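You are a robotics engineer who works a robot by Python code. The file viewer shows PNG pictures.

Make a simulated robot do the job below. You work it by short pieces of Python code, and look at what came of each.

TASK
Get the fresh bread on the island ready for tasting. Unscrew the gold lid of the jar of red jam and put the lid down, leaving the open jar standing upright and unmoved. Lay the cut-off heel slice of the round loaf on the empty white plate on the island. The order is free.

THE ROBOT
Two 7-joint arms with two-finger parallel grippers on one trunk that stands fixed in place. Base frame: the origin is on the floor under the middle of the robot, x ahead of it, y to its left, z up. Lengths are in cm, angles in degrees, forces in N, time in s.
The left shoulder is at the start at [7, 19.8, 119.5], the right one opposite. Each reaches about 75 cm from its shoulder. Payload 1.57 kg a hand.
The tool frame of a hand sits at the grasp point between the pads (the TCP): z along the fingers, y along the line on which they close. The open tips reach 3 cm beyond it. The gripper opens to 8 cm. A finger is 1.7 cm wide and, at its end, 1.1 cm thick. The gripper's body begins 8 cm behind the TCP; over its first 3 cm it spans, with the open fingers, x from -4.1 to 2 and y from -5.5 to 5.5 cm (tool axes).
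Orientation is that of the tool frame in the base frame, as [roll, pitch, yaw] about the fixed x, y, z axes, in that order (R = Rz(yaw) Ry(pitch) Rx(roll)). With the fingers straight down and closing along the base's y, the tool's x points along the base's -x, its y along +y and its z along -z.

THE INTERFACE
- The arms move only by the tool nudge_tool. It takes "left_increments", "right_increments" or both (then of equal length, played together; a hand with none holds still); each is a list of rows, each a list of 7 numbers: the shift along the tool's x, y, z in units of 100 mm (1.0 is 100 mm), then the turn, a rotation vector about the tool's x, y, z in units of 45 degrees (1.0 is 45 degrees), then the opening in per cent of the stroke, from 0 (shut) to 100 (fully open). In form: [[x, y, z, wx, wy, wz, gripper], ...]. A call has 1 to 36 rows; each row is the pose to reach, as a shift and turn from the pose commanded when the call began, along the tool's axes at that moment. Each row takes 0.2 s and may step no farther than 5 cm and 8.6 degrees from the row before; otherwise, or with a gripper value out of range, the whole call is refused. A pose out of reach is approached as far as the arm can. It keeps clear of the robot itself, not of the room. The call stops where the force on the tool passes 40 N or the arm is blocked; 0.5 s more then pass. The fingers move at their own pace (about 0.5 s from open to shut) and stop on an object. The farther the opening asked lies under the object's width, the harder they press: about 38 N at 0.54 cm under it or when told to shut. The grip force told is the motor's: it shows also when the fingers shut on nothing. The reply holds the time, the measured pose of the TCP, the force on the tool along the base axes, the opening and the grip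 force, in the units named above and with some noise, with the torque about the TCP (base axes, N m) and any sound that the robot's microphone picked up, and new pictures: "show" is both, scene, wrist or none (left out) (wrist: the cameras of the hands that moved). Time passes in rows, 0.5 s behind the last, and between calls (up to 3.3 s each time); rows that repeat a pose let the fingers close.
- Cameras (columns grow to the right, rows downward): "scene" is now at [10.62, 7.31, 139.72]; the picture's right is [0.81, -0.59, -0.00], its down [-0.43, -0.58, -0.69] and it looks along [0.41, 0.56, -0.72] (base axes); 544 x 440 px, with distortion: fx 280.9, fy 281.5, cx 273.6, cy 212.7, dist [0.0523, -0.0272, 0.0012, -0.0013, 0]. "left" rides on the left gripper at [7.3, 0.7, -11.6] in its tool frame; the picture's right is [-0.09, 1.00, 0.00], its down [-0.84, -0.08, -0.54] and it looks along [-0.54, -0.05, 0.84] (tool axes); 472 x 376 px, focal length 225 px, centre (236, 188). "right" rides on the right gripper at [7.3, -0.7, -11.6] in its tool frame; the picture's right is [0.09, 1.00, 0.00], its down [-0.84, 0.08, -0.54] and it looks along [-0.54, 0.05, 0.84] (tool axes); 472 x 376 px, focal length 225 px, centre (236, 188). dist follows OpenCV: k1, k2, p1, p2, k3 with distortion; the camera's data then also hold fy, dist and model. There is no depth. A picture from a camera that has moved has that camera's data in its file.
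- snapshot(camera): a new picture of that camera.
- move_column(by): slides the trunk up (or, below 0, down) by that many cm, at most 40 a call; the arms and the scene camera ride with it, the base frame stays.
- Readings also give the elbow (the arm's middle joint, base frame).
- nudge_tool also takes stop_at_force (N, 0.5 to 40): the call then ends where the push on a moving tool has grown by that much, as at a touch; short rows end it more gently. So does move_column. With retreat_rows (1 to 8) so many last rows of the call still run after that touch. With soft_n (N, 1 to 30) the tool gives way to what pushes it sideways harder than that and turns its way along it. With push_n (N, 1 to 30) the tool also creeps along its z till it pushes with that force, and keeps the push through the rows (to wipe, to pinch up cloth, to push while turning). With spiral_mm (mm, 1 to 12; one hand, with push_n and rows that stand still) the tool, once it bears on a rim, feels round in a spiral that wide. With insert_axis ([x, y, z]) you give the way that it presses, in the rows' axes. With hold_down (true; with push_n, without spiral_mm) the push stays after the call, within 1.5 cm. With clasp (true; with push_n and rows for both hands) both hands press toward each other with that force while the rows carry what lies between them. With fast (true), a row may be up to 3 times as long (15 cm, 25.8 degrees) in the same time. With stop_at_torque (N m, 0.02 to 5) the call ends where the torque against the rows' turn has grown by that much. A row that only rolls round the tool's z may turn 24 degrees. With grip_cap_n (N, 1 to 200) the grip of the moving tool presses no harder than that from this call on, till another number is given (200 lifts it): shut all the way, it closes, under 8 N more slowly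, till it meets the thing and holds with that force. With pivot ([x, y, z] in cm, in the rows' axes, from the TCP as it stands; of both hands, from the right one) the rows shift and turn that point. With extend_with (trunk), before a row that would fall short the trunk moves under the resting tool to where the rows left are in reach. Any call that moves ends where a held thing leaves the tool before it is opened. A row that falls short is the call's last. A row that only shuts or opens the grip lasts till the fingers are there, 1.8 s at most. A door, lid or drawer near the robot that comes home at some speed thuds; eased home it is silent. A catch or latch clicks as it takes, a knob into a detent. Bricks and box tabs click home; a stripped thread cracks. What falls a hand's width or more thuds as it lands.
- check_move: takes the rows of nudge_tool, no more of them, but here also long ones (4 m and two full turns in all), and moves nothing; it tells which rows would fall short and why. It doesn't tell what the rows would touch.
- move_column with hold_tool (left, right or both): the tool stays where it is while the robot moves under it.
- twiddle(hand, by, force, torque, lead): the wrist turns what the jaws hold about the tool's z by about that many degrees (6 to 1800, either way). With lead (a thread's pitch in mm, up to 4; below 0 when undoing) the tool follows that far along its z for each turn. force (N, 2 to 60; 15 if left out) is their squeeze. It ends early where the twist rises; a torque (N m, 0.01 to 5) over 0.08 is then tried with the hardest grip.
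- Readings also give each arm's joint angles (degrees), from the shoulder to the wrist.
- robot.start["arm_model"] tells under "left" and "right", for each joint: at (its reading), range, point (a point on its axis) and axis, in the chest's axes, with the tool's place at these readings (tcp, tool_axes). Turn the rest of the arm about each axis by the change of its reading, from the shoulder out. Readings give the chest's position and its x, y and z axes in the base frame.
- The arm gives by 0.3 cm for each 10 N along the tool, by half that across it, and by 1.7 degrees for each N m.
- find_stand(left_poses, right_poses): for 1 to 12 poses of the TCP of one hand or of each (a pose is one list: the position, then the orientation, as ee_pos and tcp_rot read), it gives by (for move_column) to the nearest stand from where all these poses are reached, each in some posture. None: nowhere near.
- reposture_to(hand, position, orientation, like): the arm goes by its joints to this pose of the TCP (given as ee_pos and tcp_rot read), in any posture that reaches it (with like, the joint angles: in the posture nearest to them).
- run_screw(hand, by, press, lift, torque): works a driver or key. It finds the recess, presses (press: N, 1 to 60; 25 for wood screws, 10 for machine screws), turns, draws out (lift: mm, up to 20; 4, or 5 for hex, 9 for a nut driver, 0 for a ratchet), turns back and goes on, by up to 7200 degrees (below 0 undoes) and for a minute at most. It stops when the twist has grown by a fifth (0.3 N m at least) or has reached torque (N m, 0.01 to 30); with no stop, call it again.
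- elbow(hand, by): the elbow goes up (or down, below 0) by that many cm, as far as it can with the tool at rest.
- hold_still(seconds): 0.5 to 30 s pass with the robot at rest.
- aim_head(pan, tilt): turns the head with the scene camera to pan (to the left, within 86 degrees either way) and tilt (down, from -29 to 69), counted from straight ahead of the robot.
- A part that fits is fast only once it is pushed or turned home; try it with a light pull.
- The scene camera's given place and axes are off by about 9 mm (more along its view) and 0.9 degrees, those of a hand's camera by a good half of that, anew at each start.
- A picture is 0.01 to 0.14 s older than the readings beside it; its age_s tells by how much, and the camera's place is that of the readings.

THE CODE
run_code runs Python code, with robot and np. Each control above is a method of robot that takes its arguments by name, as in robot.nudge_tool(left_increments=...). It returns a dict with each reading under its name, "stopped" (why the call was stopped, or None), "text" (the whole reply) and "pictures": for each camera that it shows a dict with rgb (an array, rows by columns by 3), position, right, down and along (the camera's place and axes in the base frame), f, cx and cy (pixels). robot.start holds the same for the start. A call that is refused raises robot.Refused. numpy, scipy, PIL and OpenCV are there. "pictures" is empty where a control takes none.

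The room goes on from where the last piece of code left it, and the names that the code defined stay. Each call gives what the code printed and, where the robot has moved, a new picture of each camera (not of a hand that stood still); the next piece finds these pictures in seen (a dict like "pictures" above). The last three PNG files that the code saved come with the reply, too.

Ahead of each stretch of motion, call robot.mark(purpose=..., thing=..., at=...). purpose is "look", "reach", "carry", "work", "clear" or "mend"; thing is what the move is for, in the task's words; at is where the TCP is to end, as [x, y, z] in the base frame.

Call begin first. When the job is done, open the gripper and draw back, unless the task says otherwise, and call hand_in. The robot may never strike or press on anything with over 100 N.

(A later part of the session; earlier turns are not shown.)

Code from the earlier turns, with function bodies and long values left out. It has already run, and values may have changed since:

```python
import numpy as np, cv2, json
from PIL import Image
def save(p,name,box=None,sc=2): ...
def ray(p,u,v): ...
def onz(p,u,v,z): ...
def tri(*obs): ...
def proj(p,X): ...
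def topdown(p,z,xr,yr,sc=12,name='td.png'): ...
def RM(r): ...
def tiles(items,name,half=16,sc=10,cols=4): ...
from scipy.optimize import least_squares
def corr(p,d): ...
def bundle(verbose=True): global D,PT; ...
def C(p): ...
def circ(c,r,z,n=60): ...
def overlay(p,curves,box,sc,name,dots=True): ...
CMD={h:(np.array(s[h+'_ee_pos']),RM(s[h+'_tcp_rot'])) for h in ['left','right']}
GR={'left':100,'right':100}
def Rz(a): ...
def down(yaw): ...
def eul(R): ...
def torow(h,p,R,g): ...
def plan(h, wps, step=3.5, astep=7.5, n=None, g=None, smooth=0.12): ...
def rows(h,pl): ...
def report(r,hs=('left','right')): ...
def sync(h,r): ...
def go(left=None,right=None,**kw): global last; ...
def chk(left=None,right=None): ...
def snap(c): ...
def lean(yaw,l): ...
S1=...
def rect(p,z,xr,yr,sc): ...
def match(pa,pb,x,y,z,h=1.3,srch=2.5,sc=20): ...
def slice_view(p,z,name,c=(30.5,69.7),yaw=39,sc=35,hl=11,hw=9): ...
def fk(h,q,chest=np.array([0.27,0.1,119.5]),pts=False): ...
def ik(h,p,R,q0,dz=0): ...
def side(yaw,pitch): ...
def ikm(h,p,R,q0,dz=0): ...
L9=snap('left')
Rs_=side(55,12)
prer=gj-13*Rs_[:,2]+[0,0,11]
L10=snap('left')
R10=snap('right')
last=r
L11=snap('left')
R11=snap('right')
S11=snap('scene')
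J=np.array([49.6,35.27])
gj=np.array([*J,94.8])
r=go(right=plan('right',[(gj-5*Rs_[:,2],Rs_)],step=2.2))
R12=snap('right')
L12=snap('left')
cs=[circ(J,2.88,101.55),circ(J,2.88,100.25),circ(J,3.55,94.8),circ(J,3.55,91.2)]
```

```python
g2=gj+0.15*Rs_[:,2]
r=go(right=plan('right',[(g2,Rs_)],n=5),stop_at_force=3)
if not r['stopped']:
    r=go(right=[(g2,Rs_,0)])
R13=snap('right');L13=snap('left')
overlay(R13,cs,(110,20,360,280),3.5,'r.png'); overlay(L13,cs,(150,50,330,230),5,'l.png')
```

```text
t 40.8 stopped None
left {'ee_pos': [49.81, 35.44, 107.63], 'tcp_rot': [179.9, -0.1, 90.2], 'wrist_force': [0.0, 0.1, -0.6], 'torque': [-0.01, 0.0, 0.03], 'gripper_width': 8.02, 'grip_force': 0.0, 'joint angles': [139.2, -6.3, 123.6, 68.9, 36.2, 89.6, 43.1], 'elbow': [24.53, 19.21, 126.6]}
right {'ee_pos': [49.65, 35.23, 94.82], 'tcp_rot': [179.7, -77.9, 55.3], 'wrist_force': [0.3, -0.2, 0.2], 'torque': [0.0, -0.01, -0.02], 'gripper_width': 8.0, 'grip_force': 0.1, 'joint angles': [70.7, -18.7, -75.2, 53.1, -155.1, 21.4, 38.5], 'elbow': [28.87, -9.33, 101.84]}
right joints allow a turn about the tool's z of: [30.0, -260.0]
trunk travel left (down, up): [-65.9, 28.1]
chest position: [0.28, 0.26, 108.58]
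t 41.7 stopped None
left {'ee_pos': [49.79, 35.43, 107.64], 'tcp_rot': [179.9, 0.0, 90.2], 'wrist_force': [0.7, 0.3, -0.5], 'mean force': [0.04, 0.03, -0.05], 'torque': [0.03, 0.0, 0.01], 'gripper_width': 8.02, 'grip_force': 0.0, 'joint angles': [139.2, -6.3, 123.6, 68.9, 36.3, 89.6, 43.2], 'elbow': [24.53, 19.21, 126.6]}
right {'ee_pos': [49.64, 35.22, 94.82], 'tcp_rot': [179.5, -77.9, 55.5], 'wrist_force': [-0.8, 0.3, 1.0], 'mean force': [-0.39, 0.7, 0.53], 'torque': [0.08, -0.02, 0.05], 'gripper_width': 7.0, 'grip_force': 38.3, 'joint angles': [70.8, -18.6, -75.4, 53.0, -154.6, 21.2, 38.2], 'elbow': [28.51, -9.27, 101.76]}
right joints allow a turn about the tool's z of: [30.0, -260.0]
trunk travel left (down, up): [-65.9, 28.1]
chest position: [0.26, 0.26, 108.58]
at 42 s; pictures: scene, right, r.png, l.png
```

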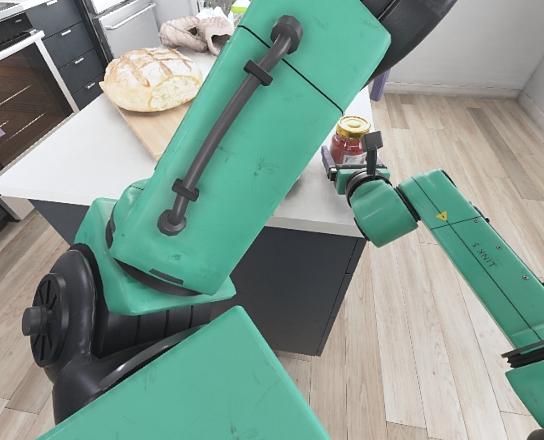

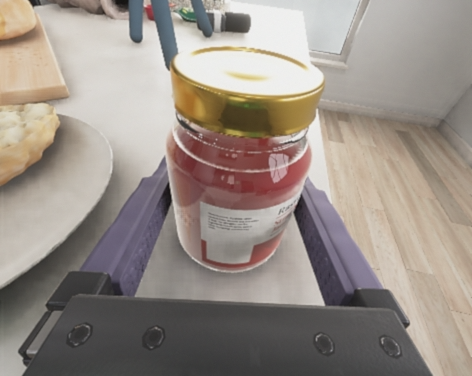

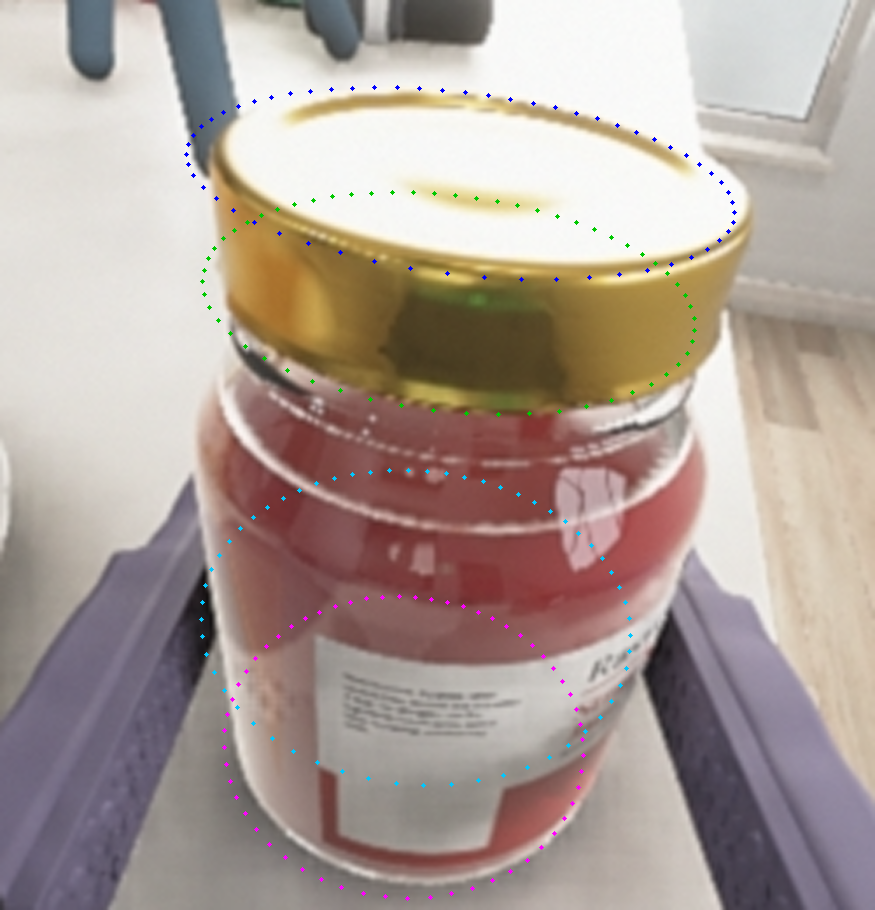

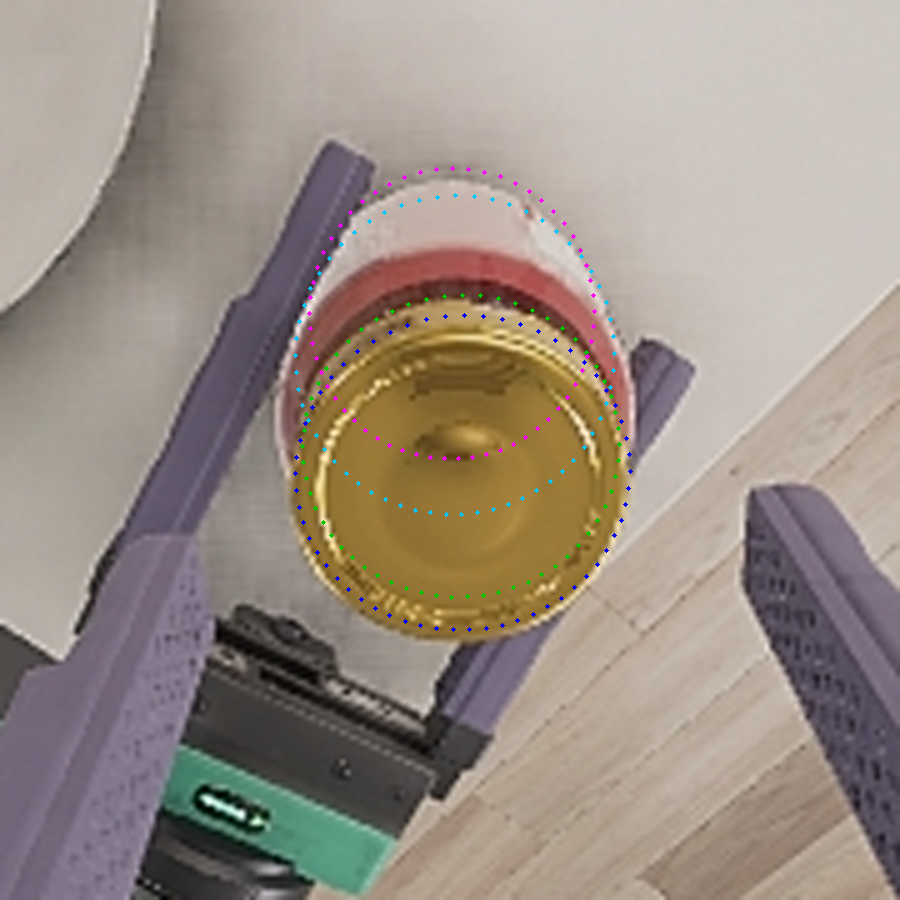

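```python
pp=[(L13,150+u/5-.5,50+v/5-.5) for u,v in [(291,490),(628,480),(460,642),(460,328)]]+[(R13,110+u/3.5-.5,20+v/3.5-.5) for u,v in [(212,152),(752,208),(500,268),(450,95)]]
def cres(x):
    c=circ(x,x[3],x[2],1500); return [np.linalg.norm(proj(C(p),c)-[u,v],axis=1).min() for p,u,v in pp]
o=least_squares(lambda x:[(np.linalg.norm(onz(C(p),u,v,x[2])[:2]-x[:2])-x[3])*(1 if p is L13 else .4) for p,u,v in pp],[49.6,35.1,101.5,2.88]); print(o.x,o.fun.round(2))
LID=o.x
gl=np.array([LID[0],LID[1],102.9])
robot.mark(purpose='reach',thing='gold lid',at=gl.round(1).tolist())
CMD['left']=(np.array(last['left_ee_pos']),CMD['left'][1])
r=go(plan('left',[(gl+[0,0,2.5],down(-90)),(gl,down(-90))],n=5,g=90),stop_at_force=5)
R14=snap('right');L14=snap('left')
pm=np.array(r['left_ee_pos'])
cs=[circ(pm,LID[3],LID[2])]
overlay(R14,cs,(110,0,380,220),3.5,'r.png'); overlay(L14,cs,(150,80,340,250),5,'l.png')
```

```text
[ 49.54845693  35.06622617 101.59223389   2.88321828] [ 0.06  0.01  0.02  0.02 -0.09  0.02 -0.12 -0.07]
t 44.3 stopped None
left {'ee_pos': [49.45, 35.05, 102.76], 'tcp_rot': [180.0, 0.0, 90.2], 'wrist_force': [0.3, 0.6, -0.2], 'torque': [-0.01, 0.0, 0.01], 'gripper_width': 7.17, 'grip_force': 0.0, 'joint angles': [138.2, -9.3, 126.3, 79.1, 38.1, 81.0, 40.8], 'elbow': [24.84, 18.12, 126.46]}
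right {'ee_pos': [49.65, 35.21, 94.82], 'tcp_rot': [179.5, -77.9, 55.5], 'wrist_force': [-1.6, 0.3, 0.3], 'torque': [0.09, -0.02, 0.06], 'gripper_width': 7.0, 'grip_force': 37.2, 'joint angles': [70.9, -18.6, -75.4, 53.0, -154.5, 21.1, 38.2], 'elbow': [28.51, -9.27, 101.76]}
left joints allow a turn about the tool's z of: [220.0, -140.0]
trunk travel left (down, up): [-65.9, 28.1]
chest position: [0.25, 0.26, 108.58]
at 44 s; pictures: scene, left, r.png, l.png
```

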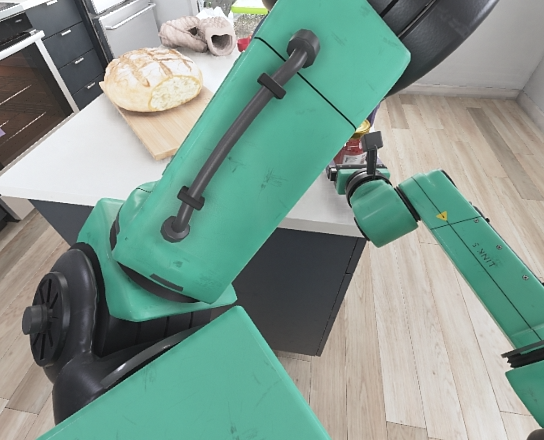

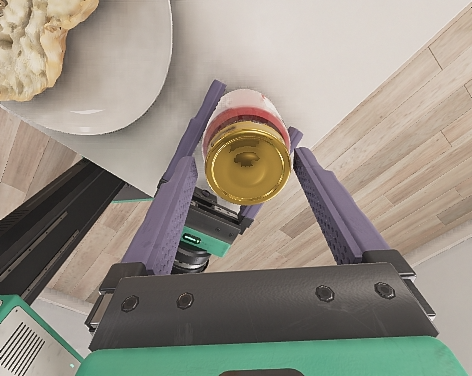

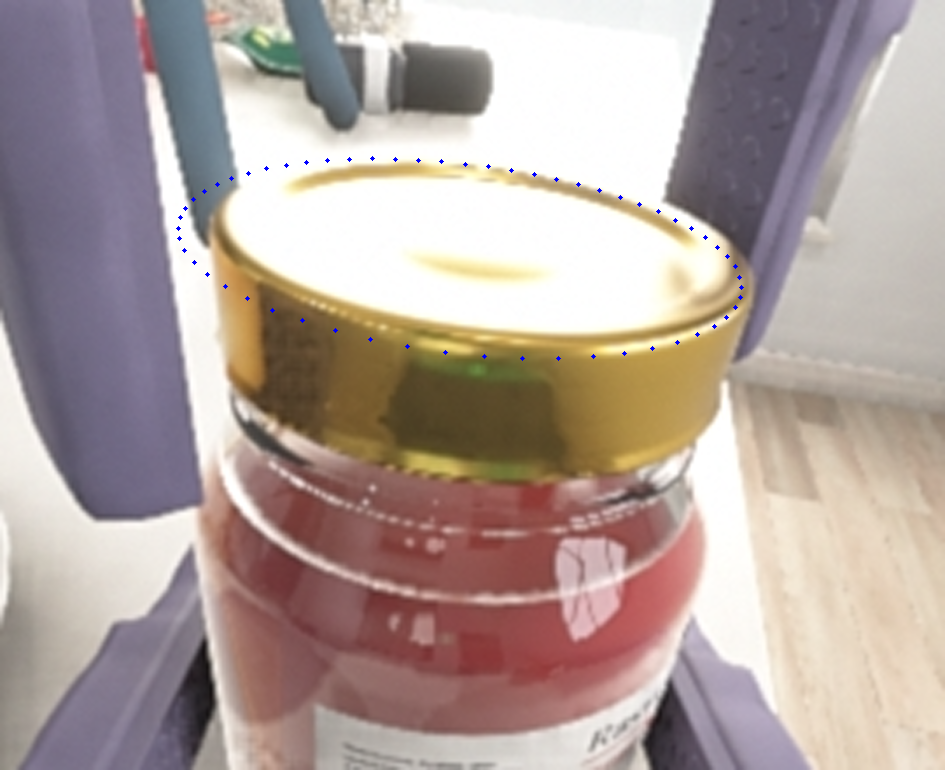

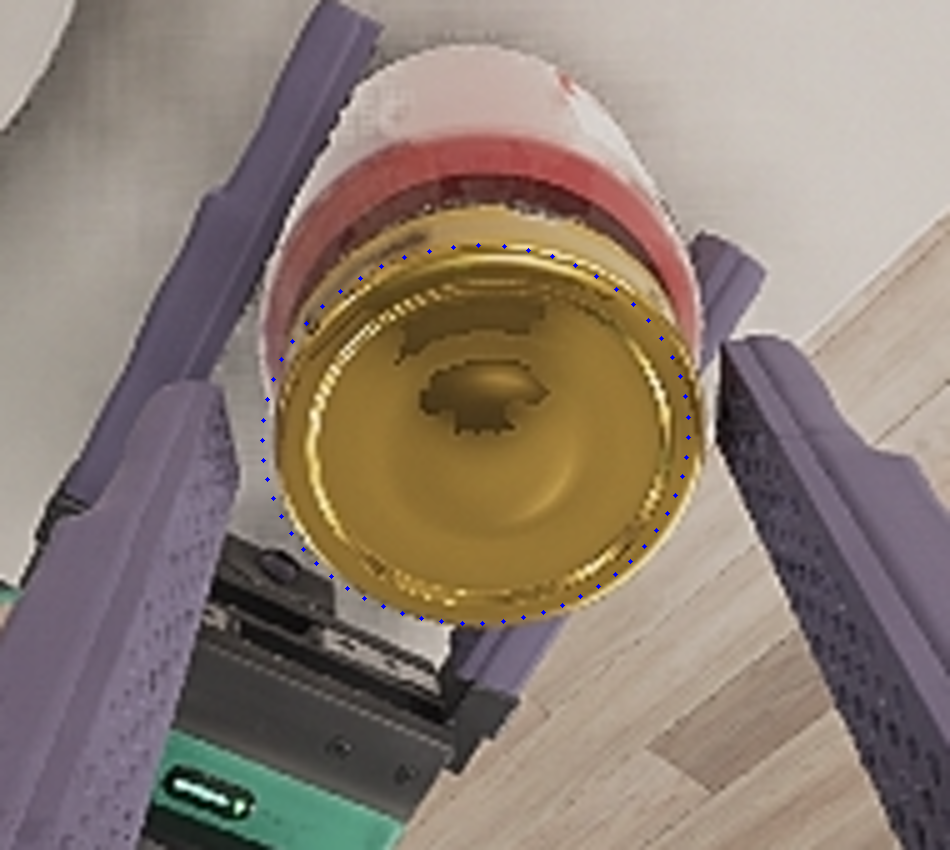

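```python
gl2=gl+[0.19,0,0.15]
robot.mark(purpose='work',thing='gold lid',at=gl2.round(1).tolist())
r=go([(gl2,down(-90),80),(gl2,down(-90),0)])
if not r['stopped']:
    r=go([(gl2+[0,0,a/360*.3],down(-90+a),0) for a in (2,5,9,13,17,21)],stop_at_torque=2.5)
R15=snap('right');L15=snap('left')
Image.fromarray(np.hstack([cv2.resize(p['rgb'][0:290,110:370],None,fx=2.5,fy=2.5,interpolation=cv2.INTER_CUBIC) for p in (R14,R15)])).save('r.png')
```

```text
t 45.9 stopped None
left {'ee_pos': [49.67, 35.06, 102.9], 'tcp_rot': [-179.9, 0.0, 90.2], 'wrist_force': [0.0, 3.5, 0.1], 'torque': [0.14, -0.05, 0.0], 'gripper_width': 5.98, 'grip_force': 38.0, 'joint angles': [137.8, -9.1, 126.0, 77.9, 38.2, 81.7, 41.2], 'elbow': [24.85, 18.24, 125.9]}
right {'ee_pos': [49.66, 35.19, 94.83], 'tcp_rot': [179.7, -77.9, 55.5], 'wrist_force': [-0.5, -2.2, 0.6], 'torque': [0.18, 0.05, 0.0], 'gripper_width': 7.0, 'grip_force': 38.2, 'joint angles': [70.8, -18.5, -75.4, 53.2, -154.7, 21.1, 38.3], 'elbow': [28.96, -9.19, 102.1]}
left joints allow a turn about the tool's z of: [220.0, -140.0]
trunk travel left (down, up): [-65.9, 28.1]
chest position: [0.25, 0.29, 108.58]
t 47.5 stopped None
left {'ee_pos': [49.69, 35.04, 102.92], 'tcp_rot': [180.0, 0.1, 110.6], 'wrist_force': [0.6, 2.4, 0.2], 'torque': [0.04, -0.02, -0.22], 'gripper_width': 5.98, 'grip_force': 37.3, 'joint angles': [135.2, -11.4, 121.8, 78.6, 42.6, 83.5, 59.1], 'elbow': [25.33, 16.85, 125.39]}
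right {'ee_pos': [49.67, 35.12, 94.81], 'tcp_rot': [179.8, -78.0, 55.8], 'wrist_force': [1.4, -0.6, 2.1], 'torque': [0.03, 0.01, 0.3], 'gripper_width': 7.0, 'grip_force': 38.7, 'joint angles': [71.2, -18.4, -76.0, 52.7, -153.1, 20.2, 37.6], 'elbow': [28.91, -9.42, 101.76]}
left joints allow a turn about the tool's z of: [240.0, -120.0]
trunk travel left (down, up): [-65.9, 28.1]
chest position: [0.23, 0.23, 108.58]
at 47 s; pictures: scene, left, r.png
```

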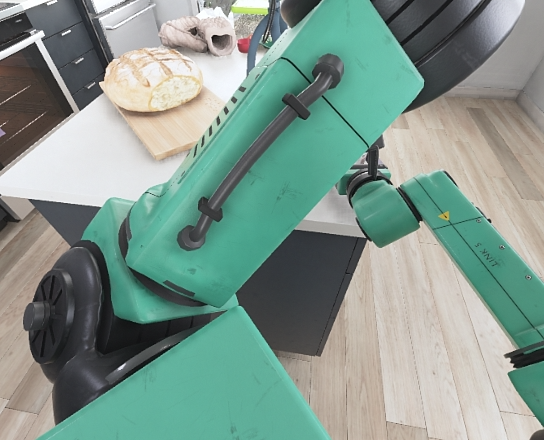

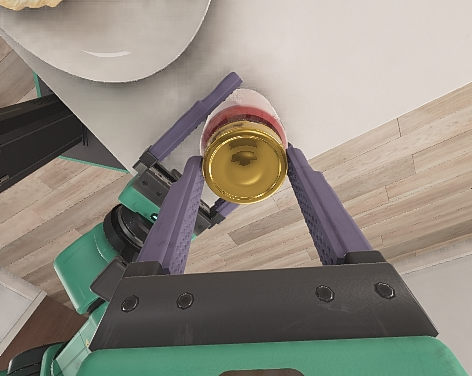

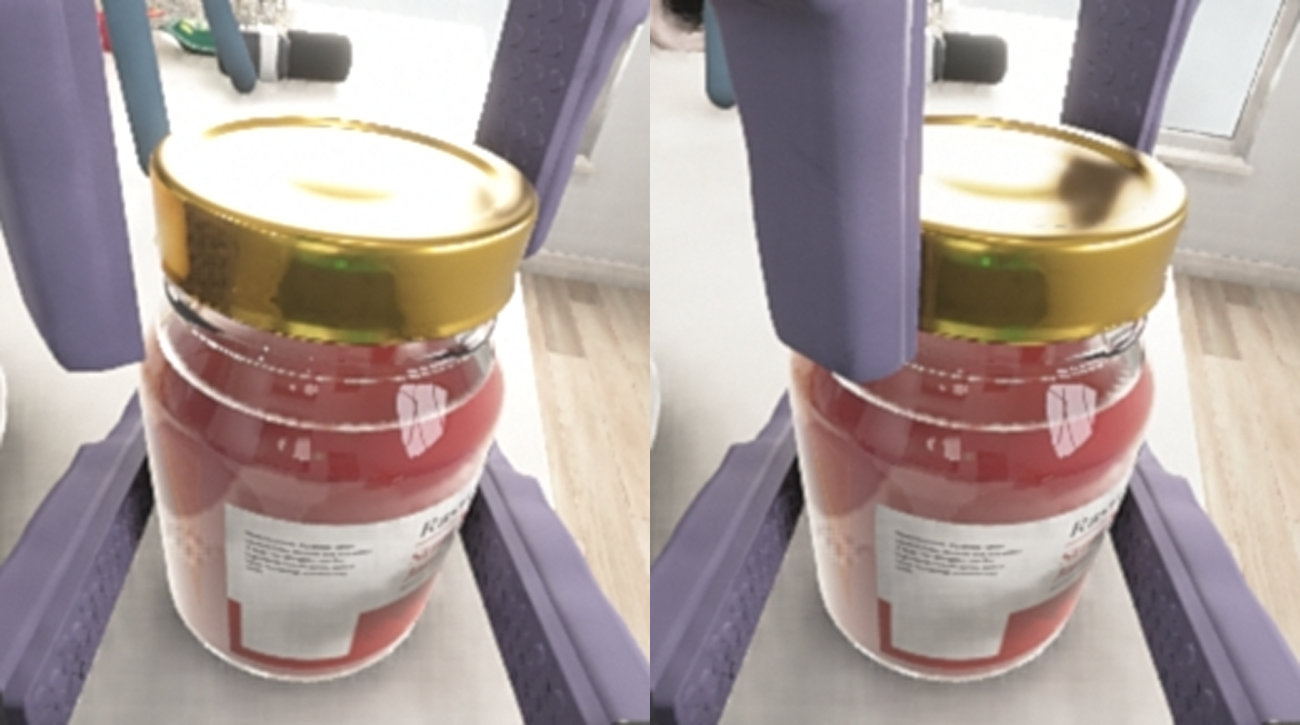

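```python
r=robot.twiddle(hand='left',by=-540,force=20,torque=1.0,lead=-3); last=r; report(r); sync('left',r)
R16=snap('right');L16=snap('left')
Image.fromarray(np.hstack([cv2.resize(p['rgb'][0:290,110:370],None,fx=2.5,fy=2.5,interpolation=cv2.INTER_CUBIC) for p in (R15,R16)])).save('r.png')
```

```text
t 78.9 stopped it has come off its thread and is still held
left {'ee_pos': [49.61, 35.29, 103.96], 'tcp_rot': [179.9, 0.4, 109.8], 'wrist_force': [0.4, -0.6, -0.2], 'torque': [0.02, 0.0, -0.02], 'gripper_width': 5.99, 'grip_force': 17.7, 'joint angles': [139.8, -6.5, 128.3, 75.9, 35.0, 82.0, 62.3], 'elbow': [24.51, 19.3, 126.68]}
right {'ee_pos': [49.69, 35.16, 94.81], 'tcp_rot': [179.3, -77.8, 55.9], 'wrist_force': [-0.6, -0.6, 3.8], 'torque': [-0.07, -0.05, -0.02], 'gripper_width': 7.0, 'grip_force': 37.8, 'joint angles': [70.7, -18.8, -75.4, 52.6, -154.7, 20.9, 38.1], 'elbow': [28.68, -9.12, 101.75]}
trunk travel left (down, up): [-66.0, 28.0]
chest position: [0.32, 0.09, 108.67]
fingers rolled: -540.0
strokes: 5
stopped: it has come off its thread and is still held
at 79 s; pictures: scene, left, r.png
```

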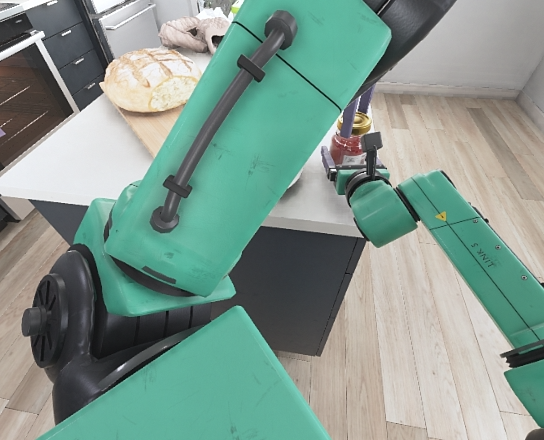

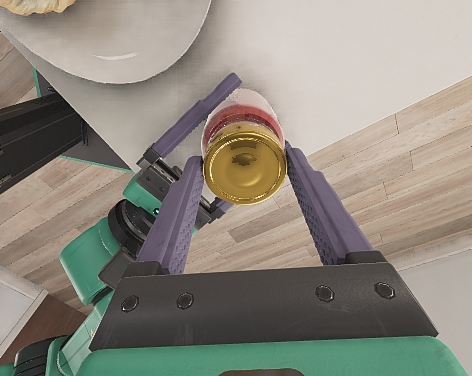

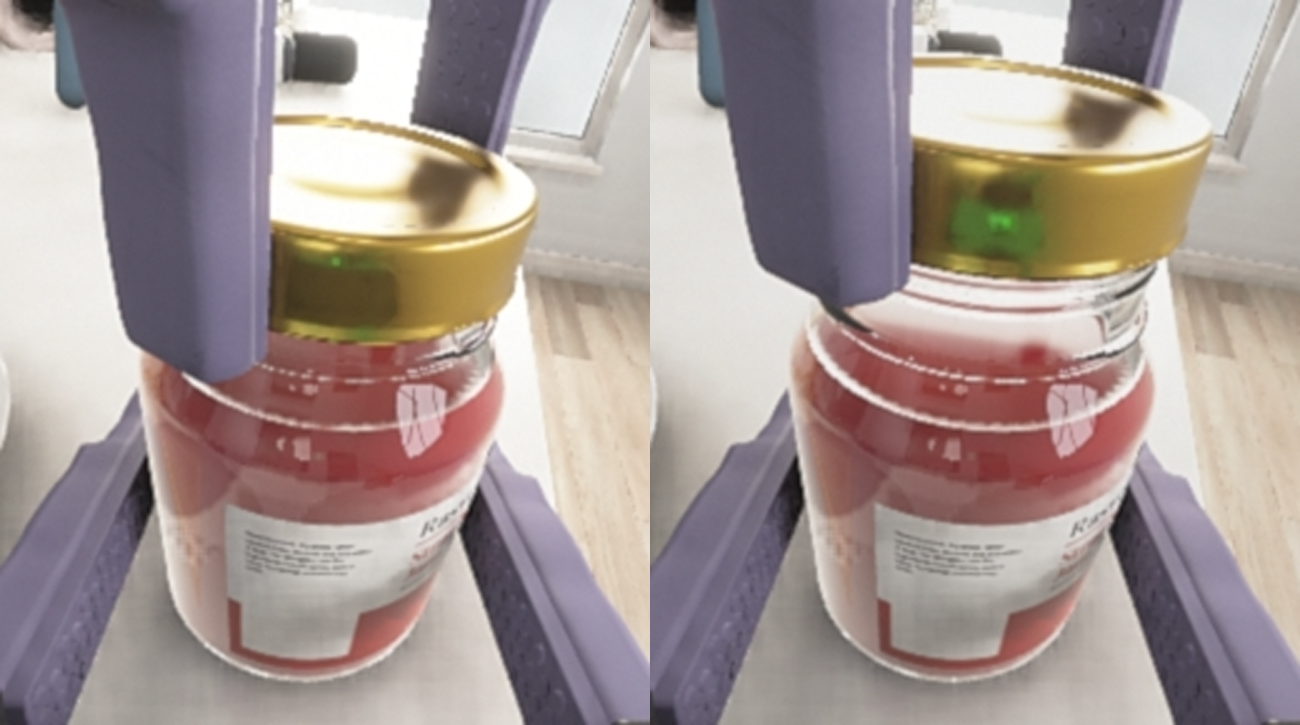

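```python
print('tripod foot',onz(C(S1),285.5,135,91.3))
p0,R0=CMD['left']; GR['left']=0
spot=np.array([53.5,44.7,93.5]); Rp=down(-105)
pl1=plan('left',[(p0+[0,0,2],R0)],n=3)
r=robot.check_move(left_increments=rows('left',pl1+[(np.array([53.2,44,106]),Rp,0),(spot,Rp,0)])); print(r['text'])
if 'short' not in r['text']:
    robot.mark(purpose='carry',thing='gold lid',at=spot.tolist())
    r=go(pl1,stop_at_force=5,grip_cap_n=20)
    if not r['stopped']:
        r=go(plan('left',[(p0+[0.6,1.5,2.8],down(-75)),((53.1,43.7,106),down(-100)),(spot+[0,0,7],Rp),(spot+[0,0,1.6],Rp)],step=2.5,smooth=.08))
R17=snap('right');L17=snap('left'); save(R17,'r.png'); save(L17,'l.png')
```

```text
tripod foot [58.7906185  65.37429194 91.3       ]
every row is in reach
t 80.1 stopped None
left {'ee_pos': [49.62, 35.25, 105.91], 'tcp_rot': [179.9, 0.4, 109.8], 'wrist_force': [-0.2, 0.0, 1.2], 'torque': [-0.05, 0.02, -0.01], 'gripper_width': 5.99, 'grip_force': 18.6, 'joint angles': [140.2, -6.1, 126.9, 72.5, 34.7, 85.7, 63.0], 'elbow': [24.3, 19.42, 126.92]}
right {'ee_pos': [49.69, 35.16, 94.81], 'tcp_rot': [179.3, -77.8, 55.9], 'wrist_force': [0.4, 0.1, 3.4], 'torque': [-0.13, -0.01, 0.03], 'gripper_width': 7.0, 'grip_force': 38.3, 'joint angles': [70.7, -18.8, -75.4, 52.6, -154.6, 20.9, 38.1], 'elbow': [28.68, -9.12, 101.75]}
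left joints allow a turn about the tool's z of: [240.0, -120.0]
trunk travel left (down, up): [-66.0, 28.0]
chest position: [0.31, 0.09, 108.67]
t 82.7 stopped None
left {'ee_pos': [53.53, 44.66, 95.0], 'tcp_rot': [179.8, -0.3, 75.2], 'wrist_force': [-0.5, -0.6, -0.2], 'torque': [0.03, 0.0, 0.01], 'gripper_width': 5.99, 'grip_force': 17.6, 'joint angles': [118.2, 13.1, 125.4, 49.0, 41.7, 80.8, 25.9], 'elbow': [28.75, 27.7, 118.56]}
right {'ee_pos': [49.68, 35.17, 94.81], 'tcp_rot': [179.3, -77.8, 55.9], 'wrist_force': [-0.6, -0.6, 3.6], 'torque': [-0.08, -0.05, 0.02], 'gripper_width': 7.0, 'grip_force': 38.5, 'joint angles': [70.7, -18.7, -75.4, 52.9, -154.7, 21.1, 38.1], 'elbow': [28.93, -9.32, 101.79]}
left joints allow a turn about the tool's z of: [200.0, -150.0]
trunk travel left (down, up): [-66.0, 28.0]
chest position: [0.33, 0.13, 108.63]
at 83 s; pictures: scene, left, r.png, l.png
```

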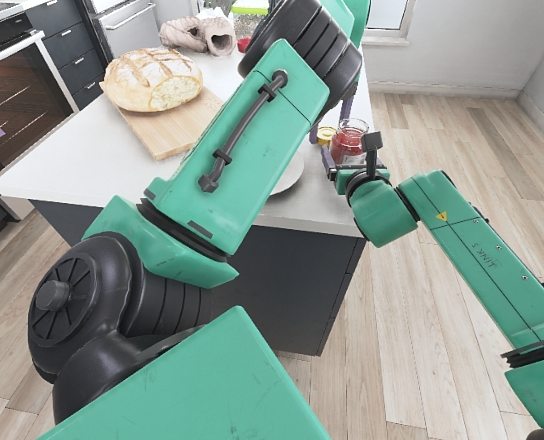

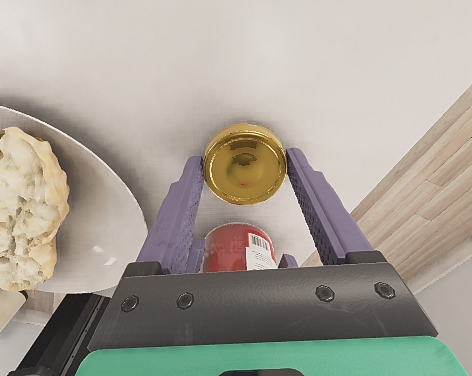

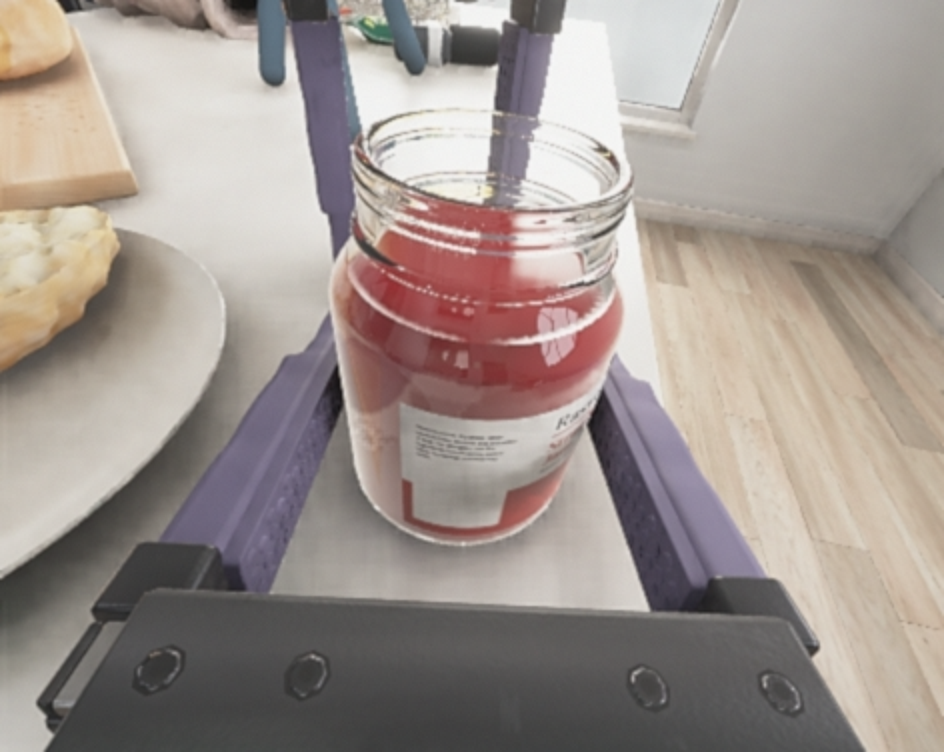

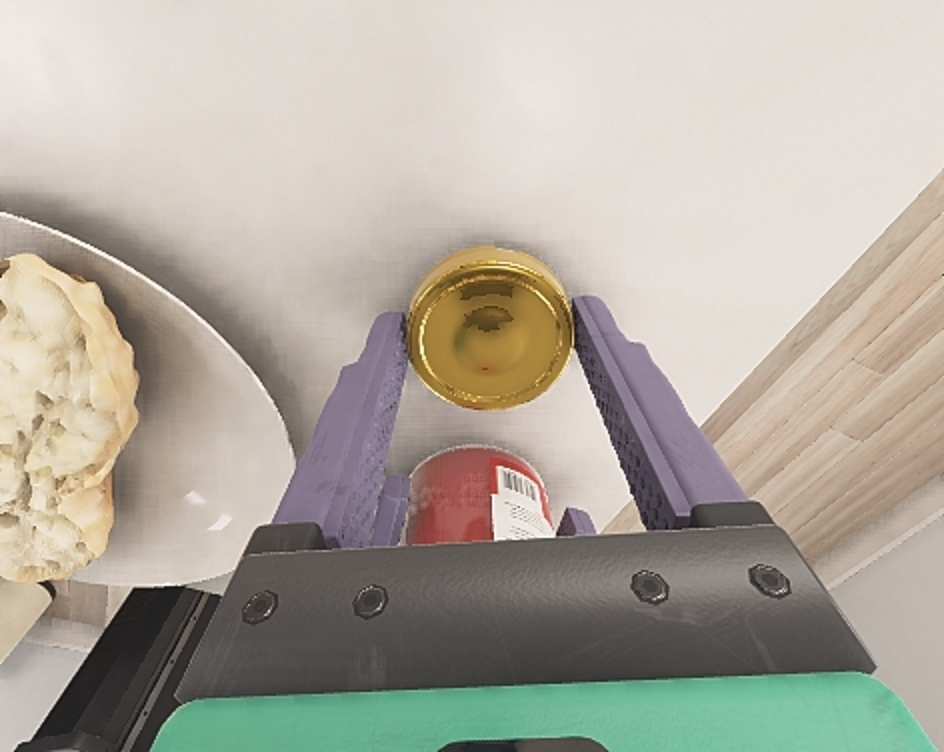

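```python
r=go([(np.array([*spot[:2],z]),Rp,0) for z in (94.8,94.5,94.25,94.05,93.9,93.75,93.6,93.45,93.3,93.15)],stop_at_force=2.5)
```

```text
t 84.5 stopped stopped in row 6 (left hand): the force on the tool changed by as much as was asked; the commanded pose now lies on the row's line, as far along as the tool got
left {'ee_pos': [53.49, 44.72, 94.11], 'tcp_rot': [179.8, -0.3, 75.2], 'wrist_force': [0.8, 0.4, 0.7], 'torque': [-0.01, 0.02, -0.01], 'gripper_width': 5.99, 'grip_force': 17.7, 'joint angles': [117.6, 12.9, 125.9, 50.4, 42.0, 79.3, 25.5], 'elbow': [28.97, 27.58, 118.45]}
right {'ee_pos': [49.68, 35.16, 94.81], 'tcp_rot': [179.3, -77.8, 55.9], 'wrist_force': [-0.8, 0.6, 0.7], 'torque': [-0.04, -0.01, -0.02], 'gripper_width': 7.0, 'grip_force': 38.5, 'joint angles': [70.7, -18.6, -75.3, 53.1, -154.8, 21.2, 38.1], 'elbow': [28.93, -9.32, 101.79]}
left joints allow a turn about the tool's z of: [200.0, -150.0]
trunk travel left (down, up): [-66.0, 28.0]
chest position: [0.26, 0.23, 108.56]
stopped in row 6 (left hand): the force on the tool changed by as much as was asked; the commanded pose now lies on the row's line, as far along as the tool got
at 85 s; pictures: scene, left
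```

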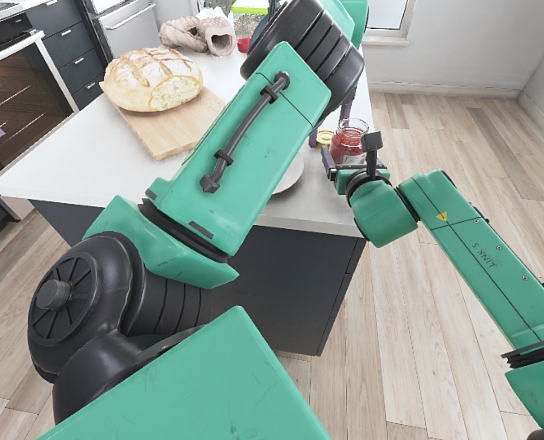

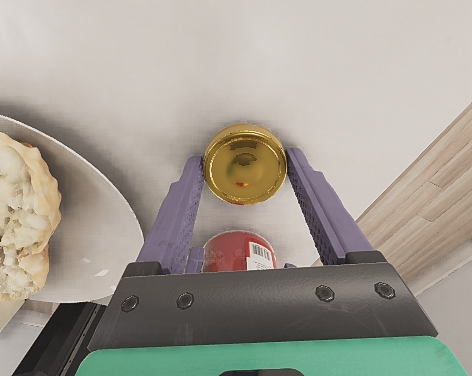

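```python
pl0,Rl0=CMD['left'];pr0,Rr0=CMD['right']
endL=np.array([48,45.5,108.])
plL=[(pl0,Rl0,100)]+plan('left',[(pl0+[0,0,4.5],Rl0),(endL,Rl0)],n=9,g=100)
plR=[(pr0,Rr0,100)]+plan('right',[(pr0-8*Rr0[:,2],Rr0),(pr0-15*Rr0[:,2]+[0,0,3],Rr0)],n=9,g=100)
r=robot.check_move(left_increments=rows('left',plL),right_increments=rows('right',plR)); print(r['text'])
if 'short' not in r['text']:
    robot.mark(purpose='clear',thing='gold lid and jar of red jam',at=endL.tolist())
    r=go(plL,plR)
    R18=snap('right');L18=snap('left');S18=snap('scene'); save(R18,'r.png'); save(L18,'l.png')
    Image.fromarray(np.hstack([S11['rgb'],S18['rgb']])).resize((1632,660)).save('s.png')
```

```text
every row is in reach
t 87.2 stopped None
left {'ee_pos': [48.08, 45.5, 107.98], 'tcp_rot': [179.9, -0.2, 75.2], 'wrist_force': [-0.7, -0.2, 0.3], 'torque': [0.0, 0.01, 0.0], 'gripper_width': 8.02, 'grip_force': 0.0, 'joint angles': [134.2, 10.3, 116.2, 52.1, 36.4, 94.3, 21.1], 'elbow': [25.56, 26.92, 124.41]}
right {'ee_pos': [41.22, 23.2, 100.97], 'tcp_rot': [179.2, -77.8, 55.8], 'wrist_force': [0.4, -0.3, 0.4], 'torque': [0.02, 0.01, -0.03], 'gripper_width': 8.01, 'grip_force': 0.0, 'joint angles': [65.5, 10.8, -67.8, 108.8, -156.4, 48.3, 43.7], 'elbow': [30.15, -22.07, 99.16]}
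left joints allow a turn about the tool's z of: [200.0, -160.0]
right joints allow a turn about the tool's z of: [100.0, -290.0]
trunk travel left (down, up): [-66.0, 28.0]
chest position: [0.26, 0.13, 108.68]
at 87 s; pictures: scene, right, left, r.png, l.png, s.png
```

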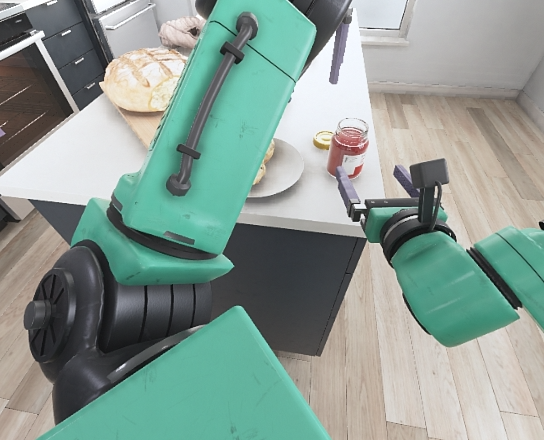

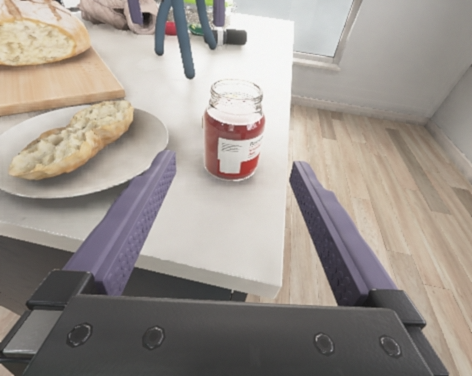

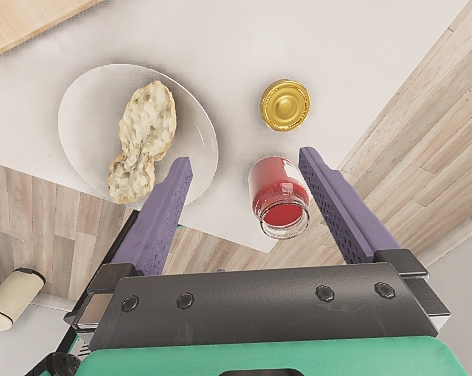

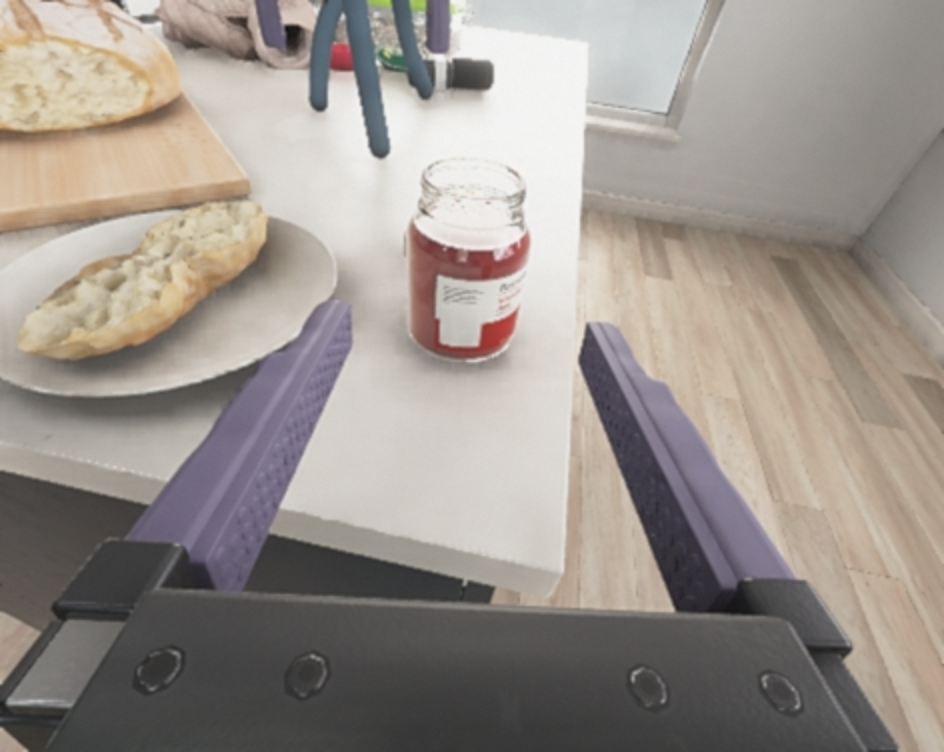

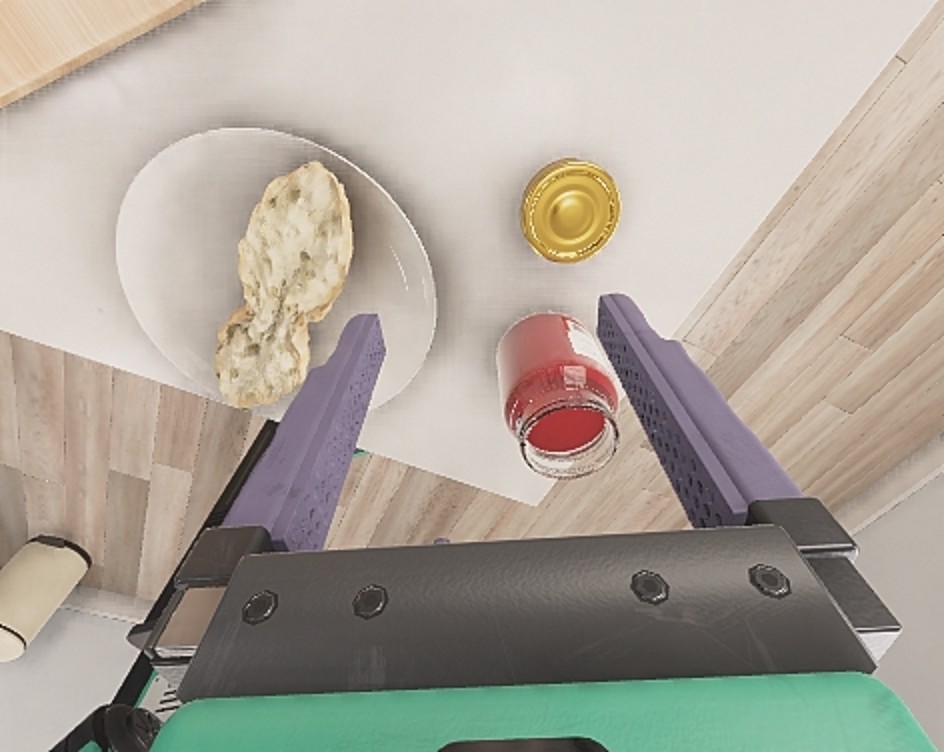

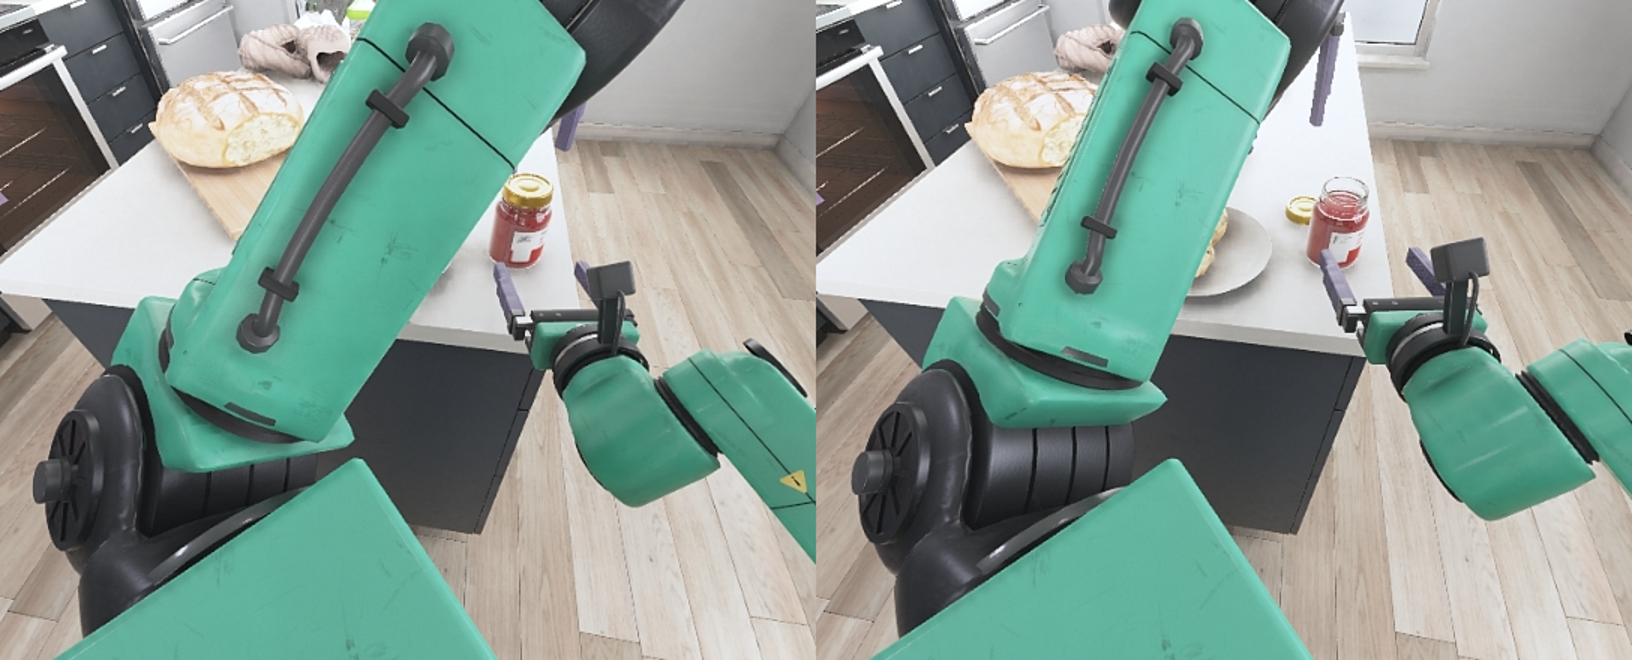

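Request:
hand_in()

```text
Handed in.
```

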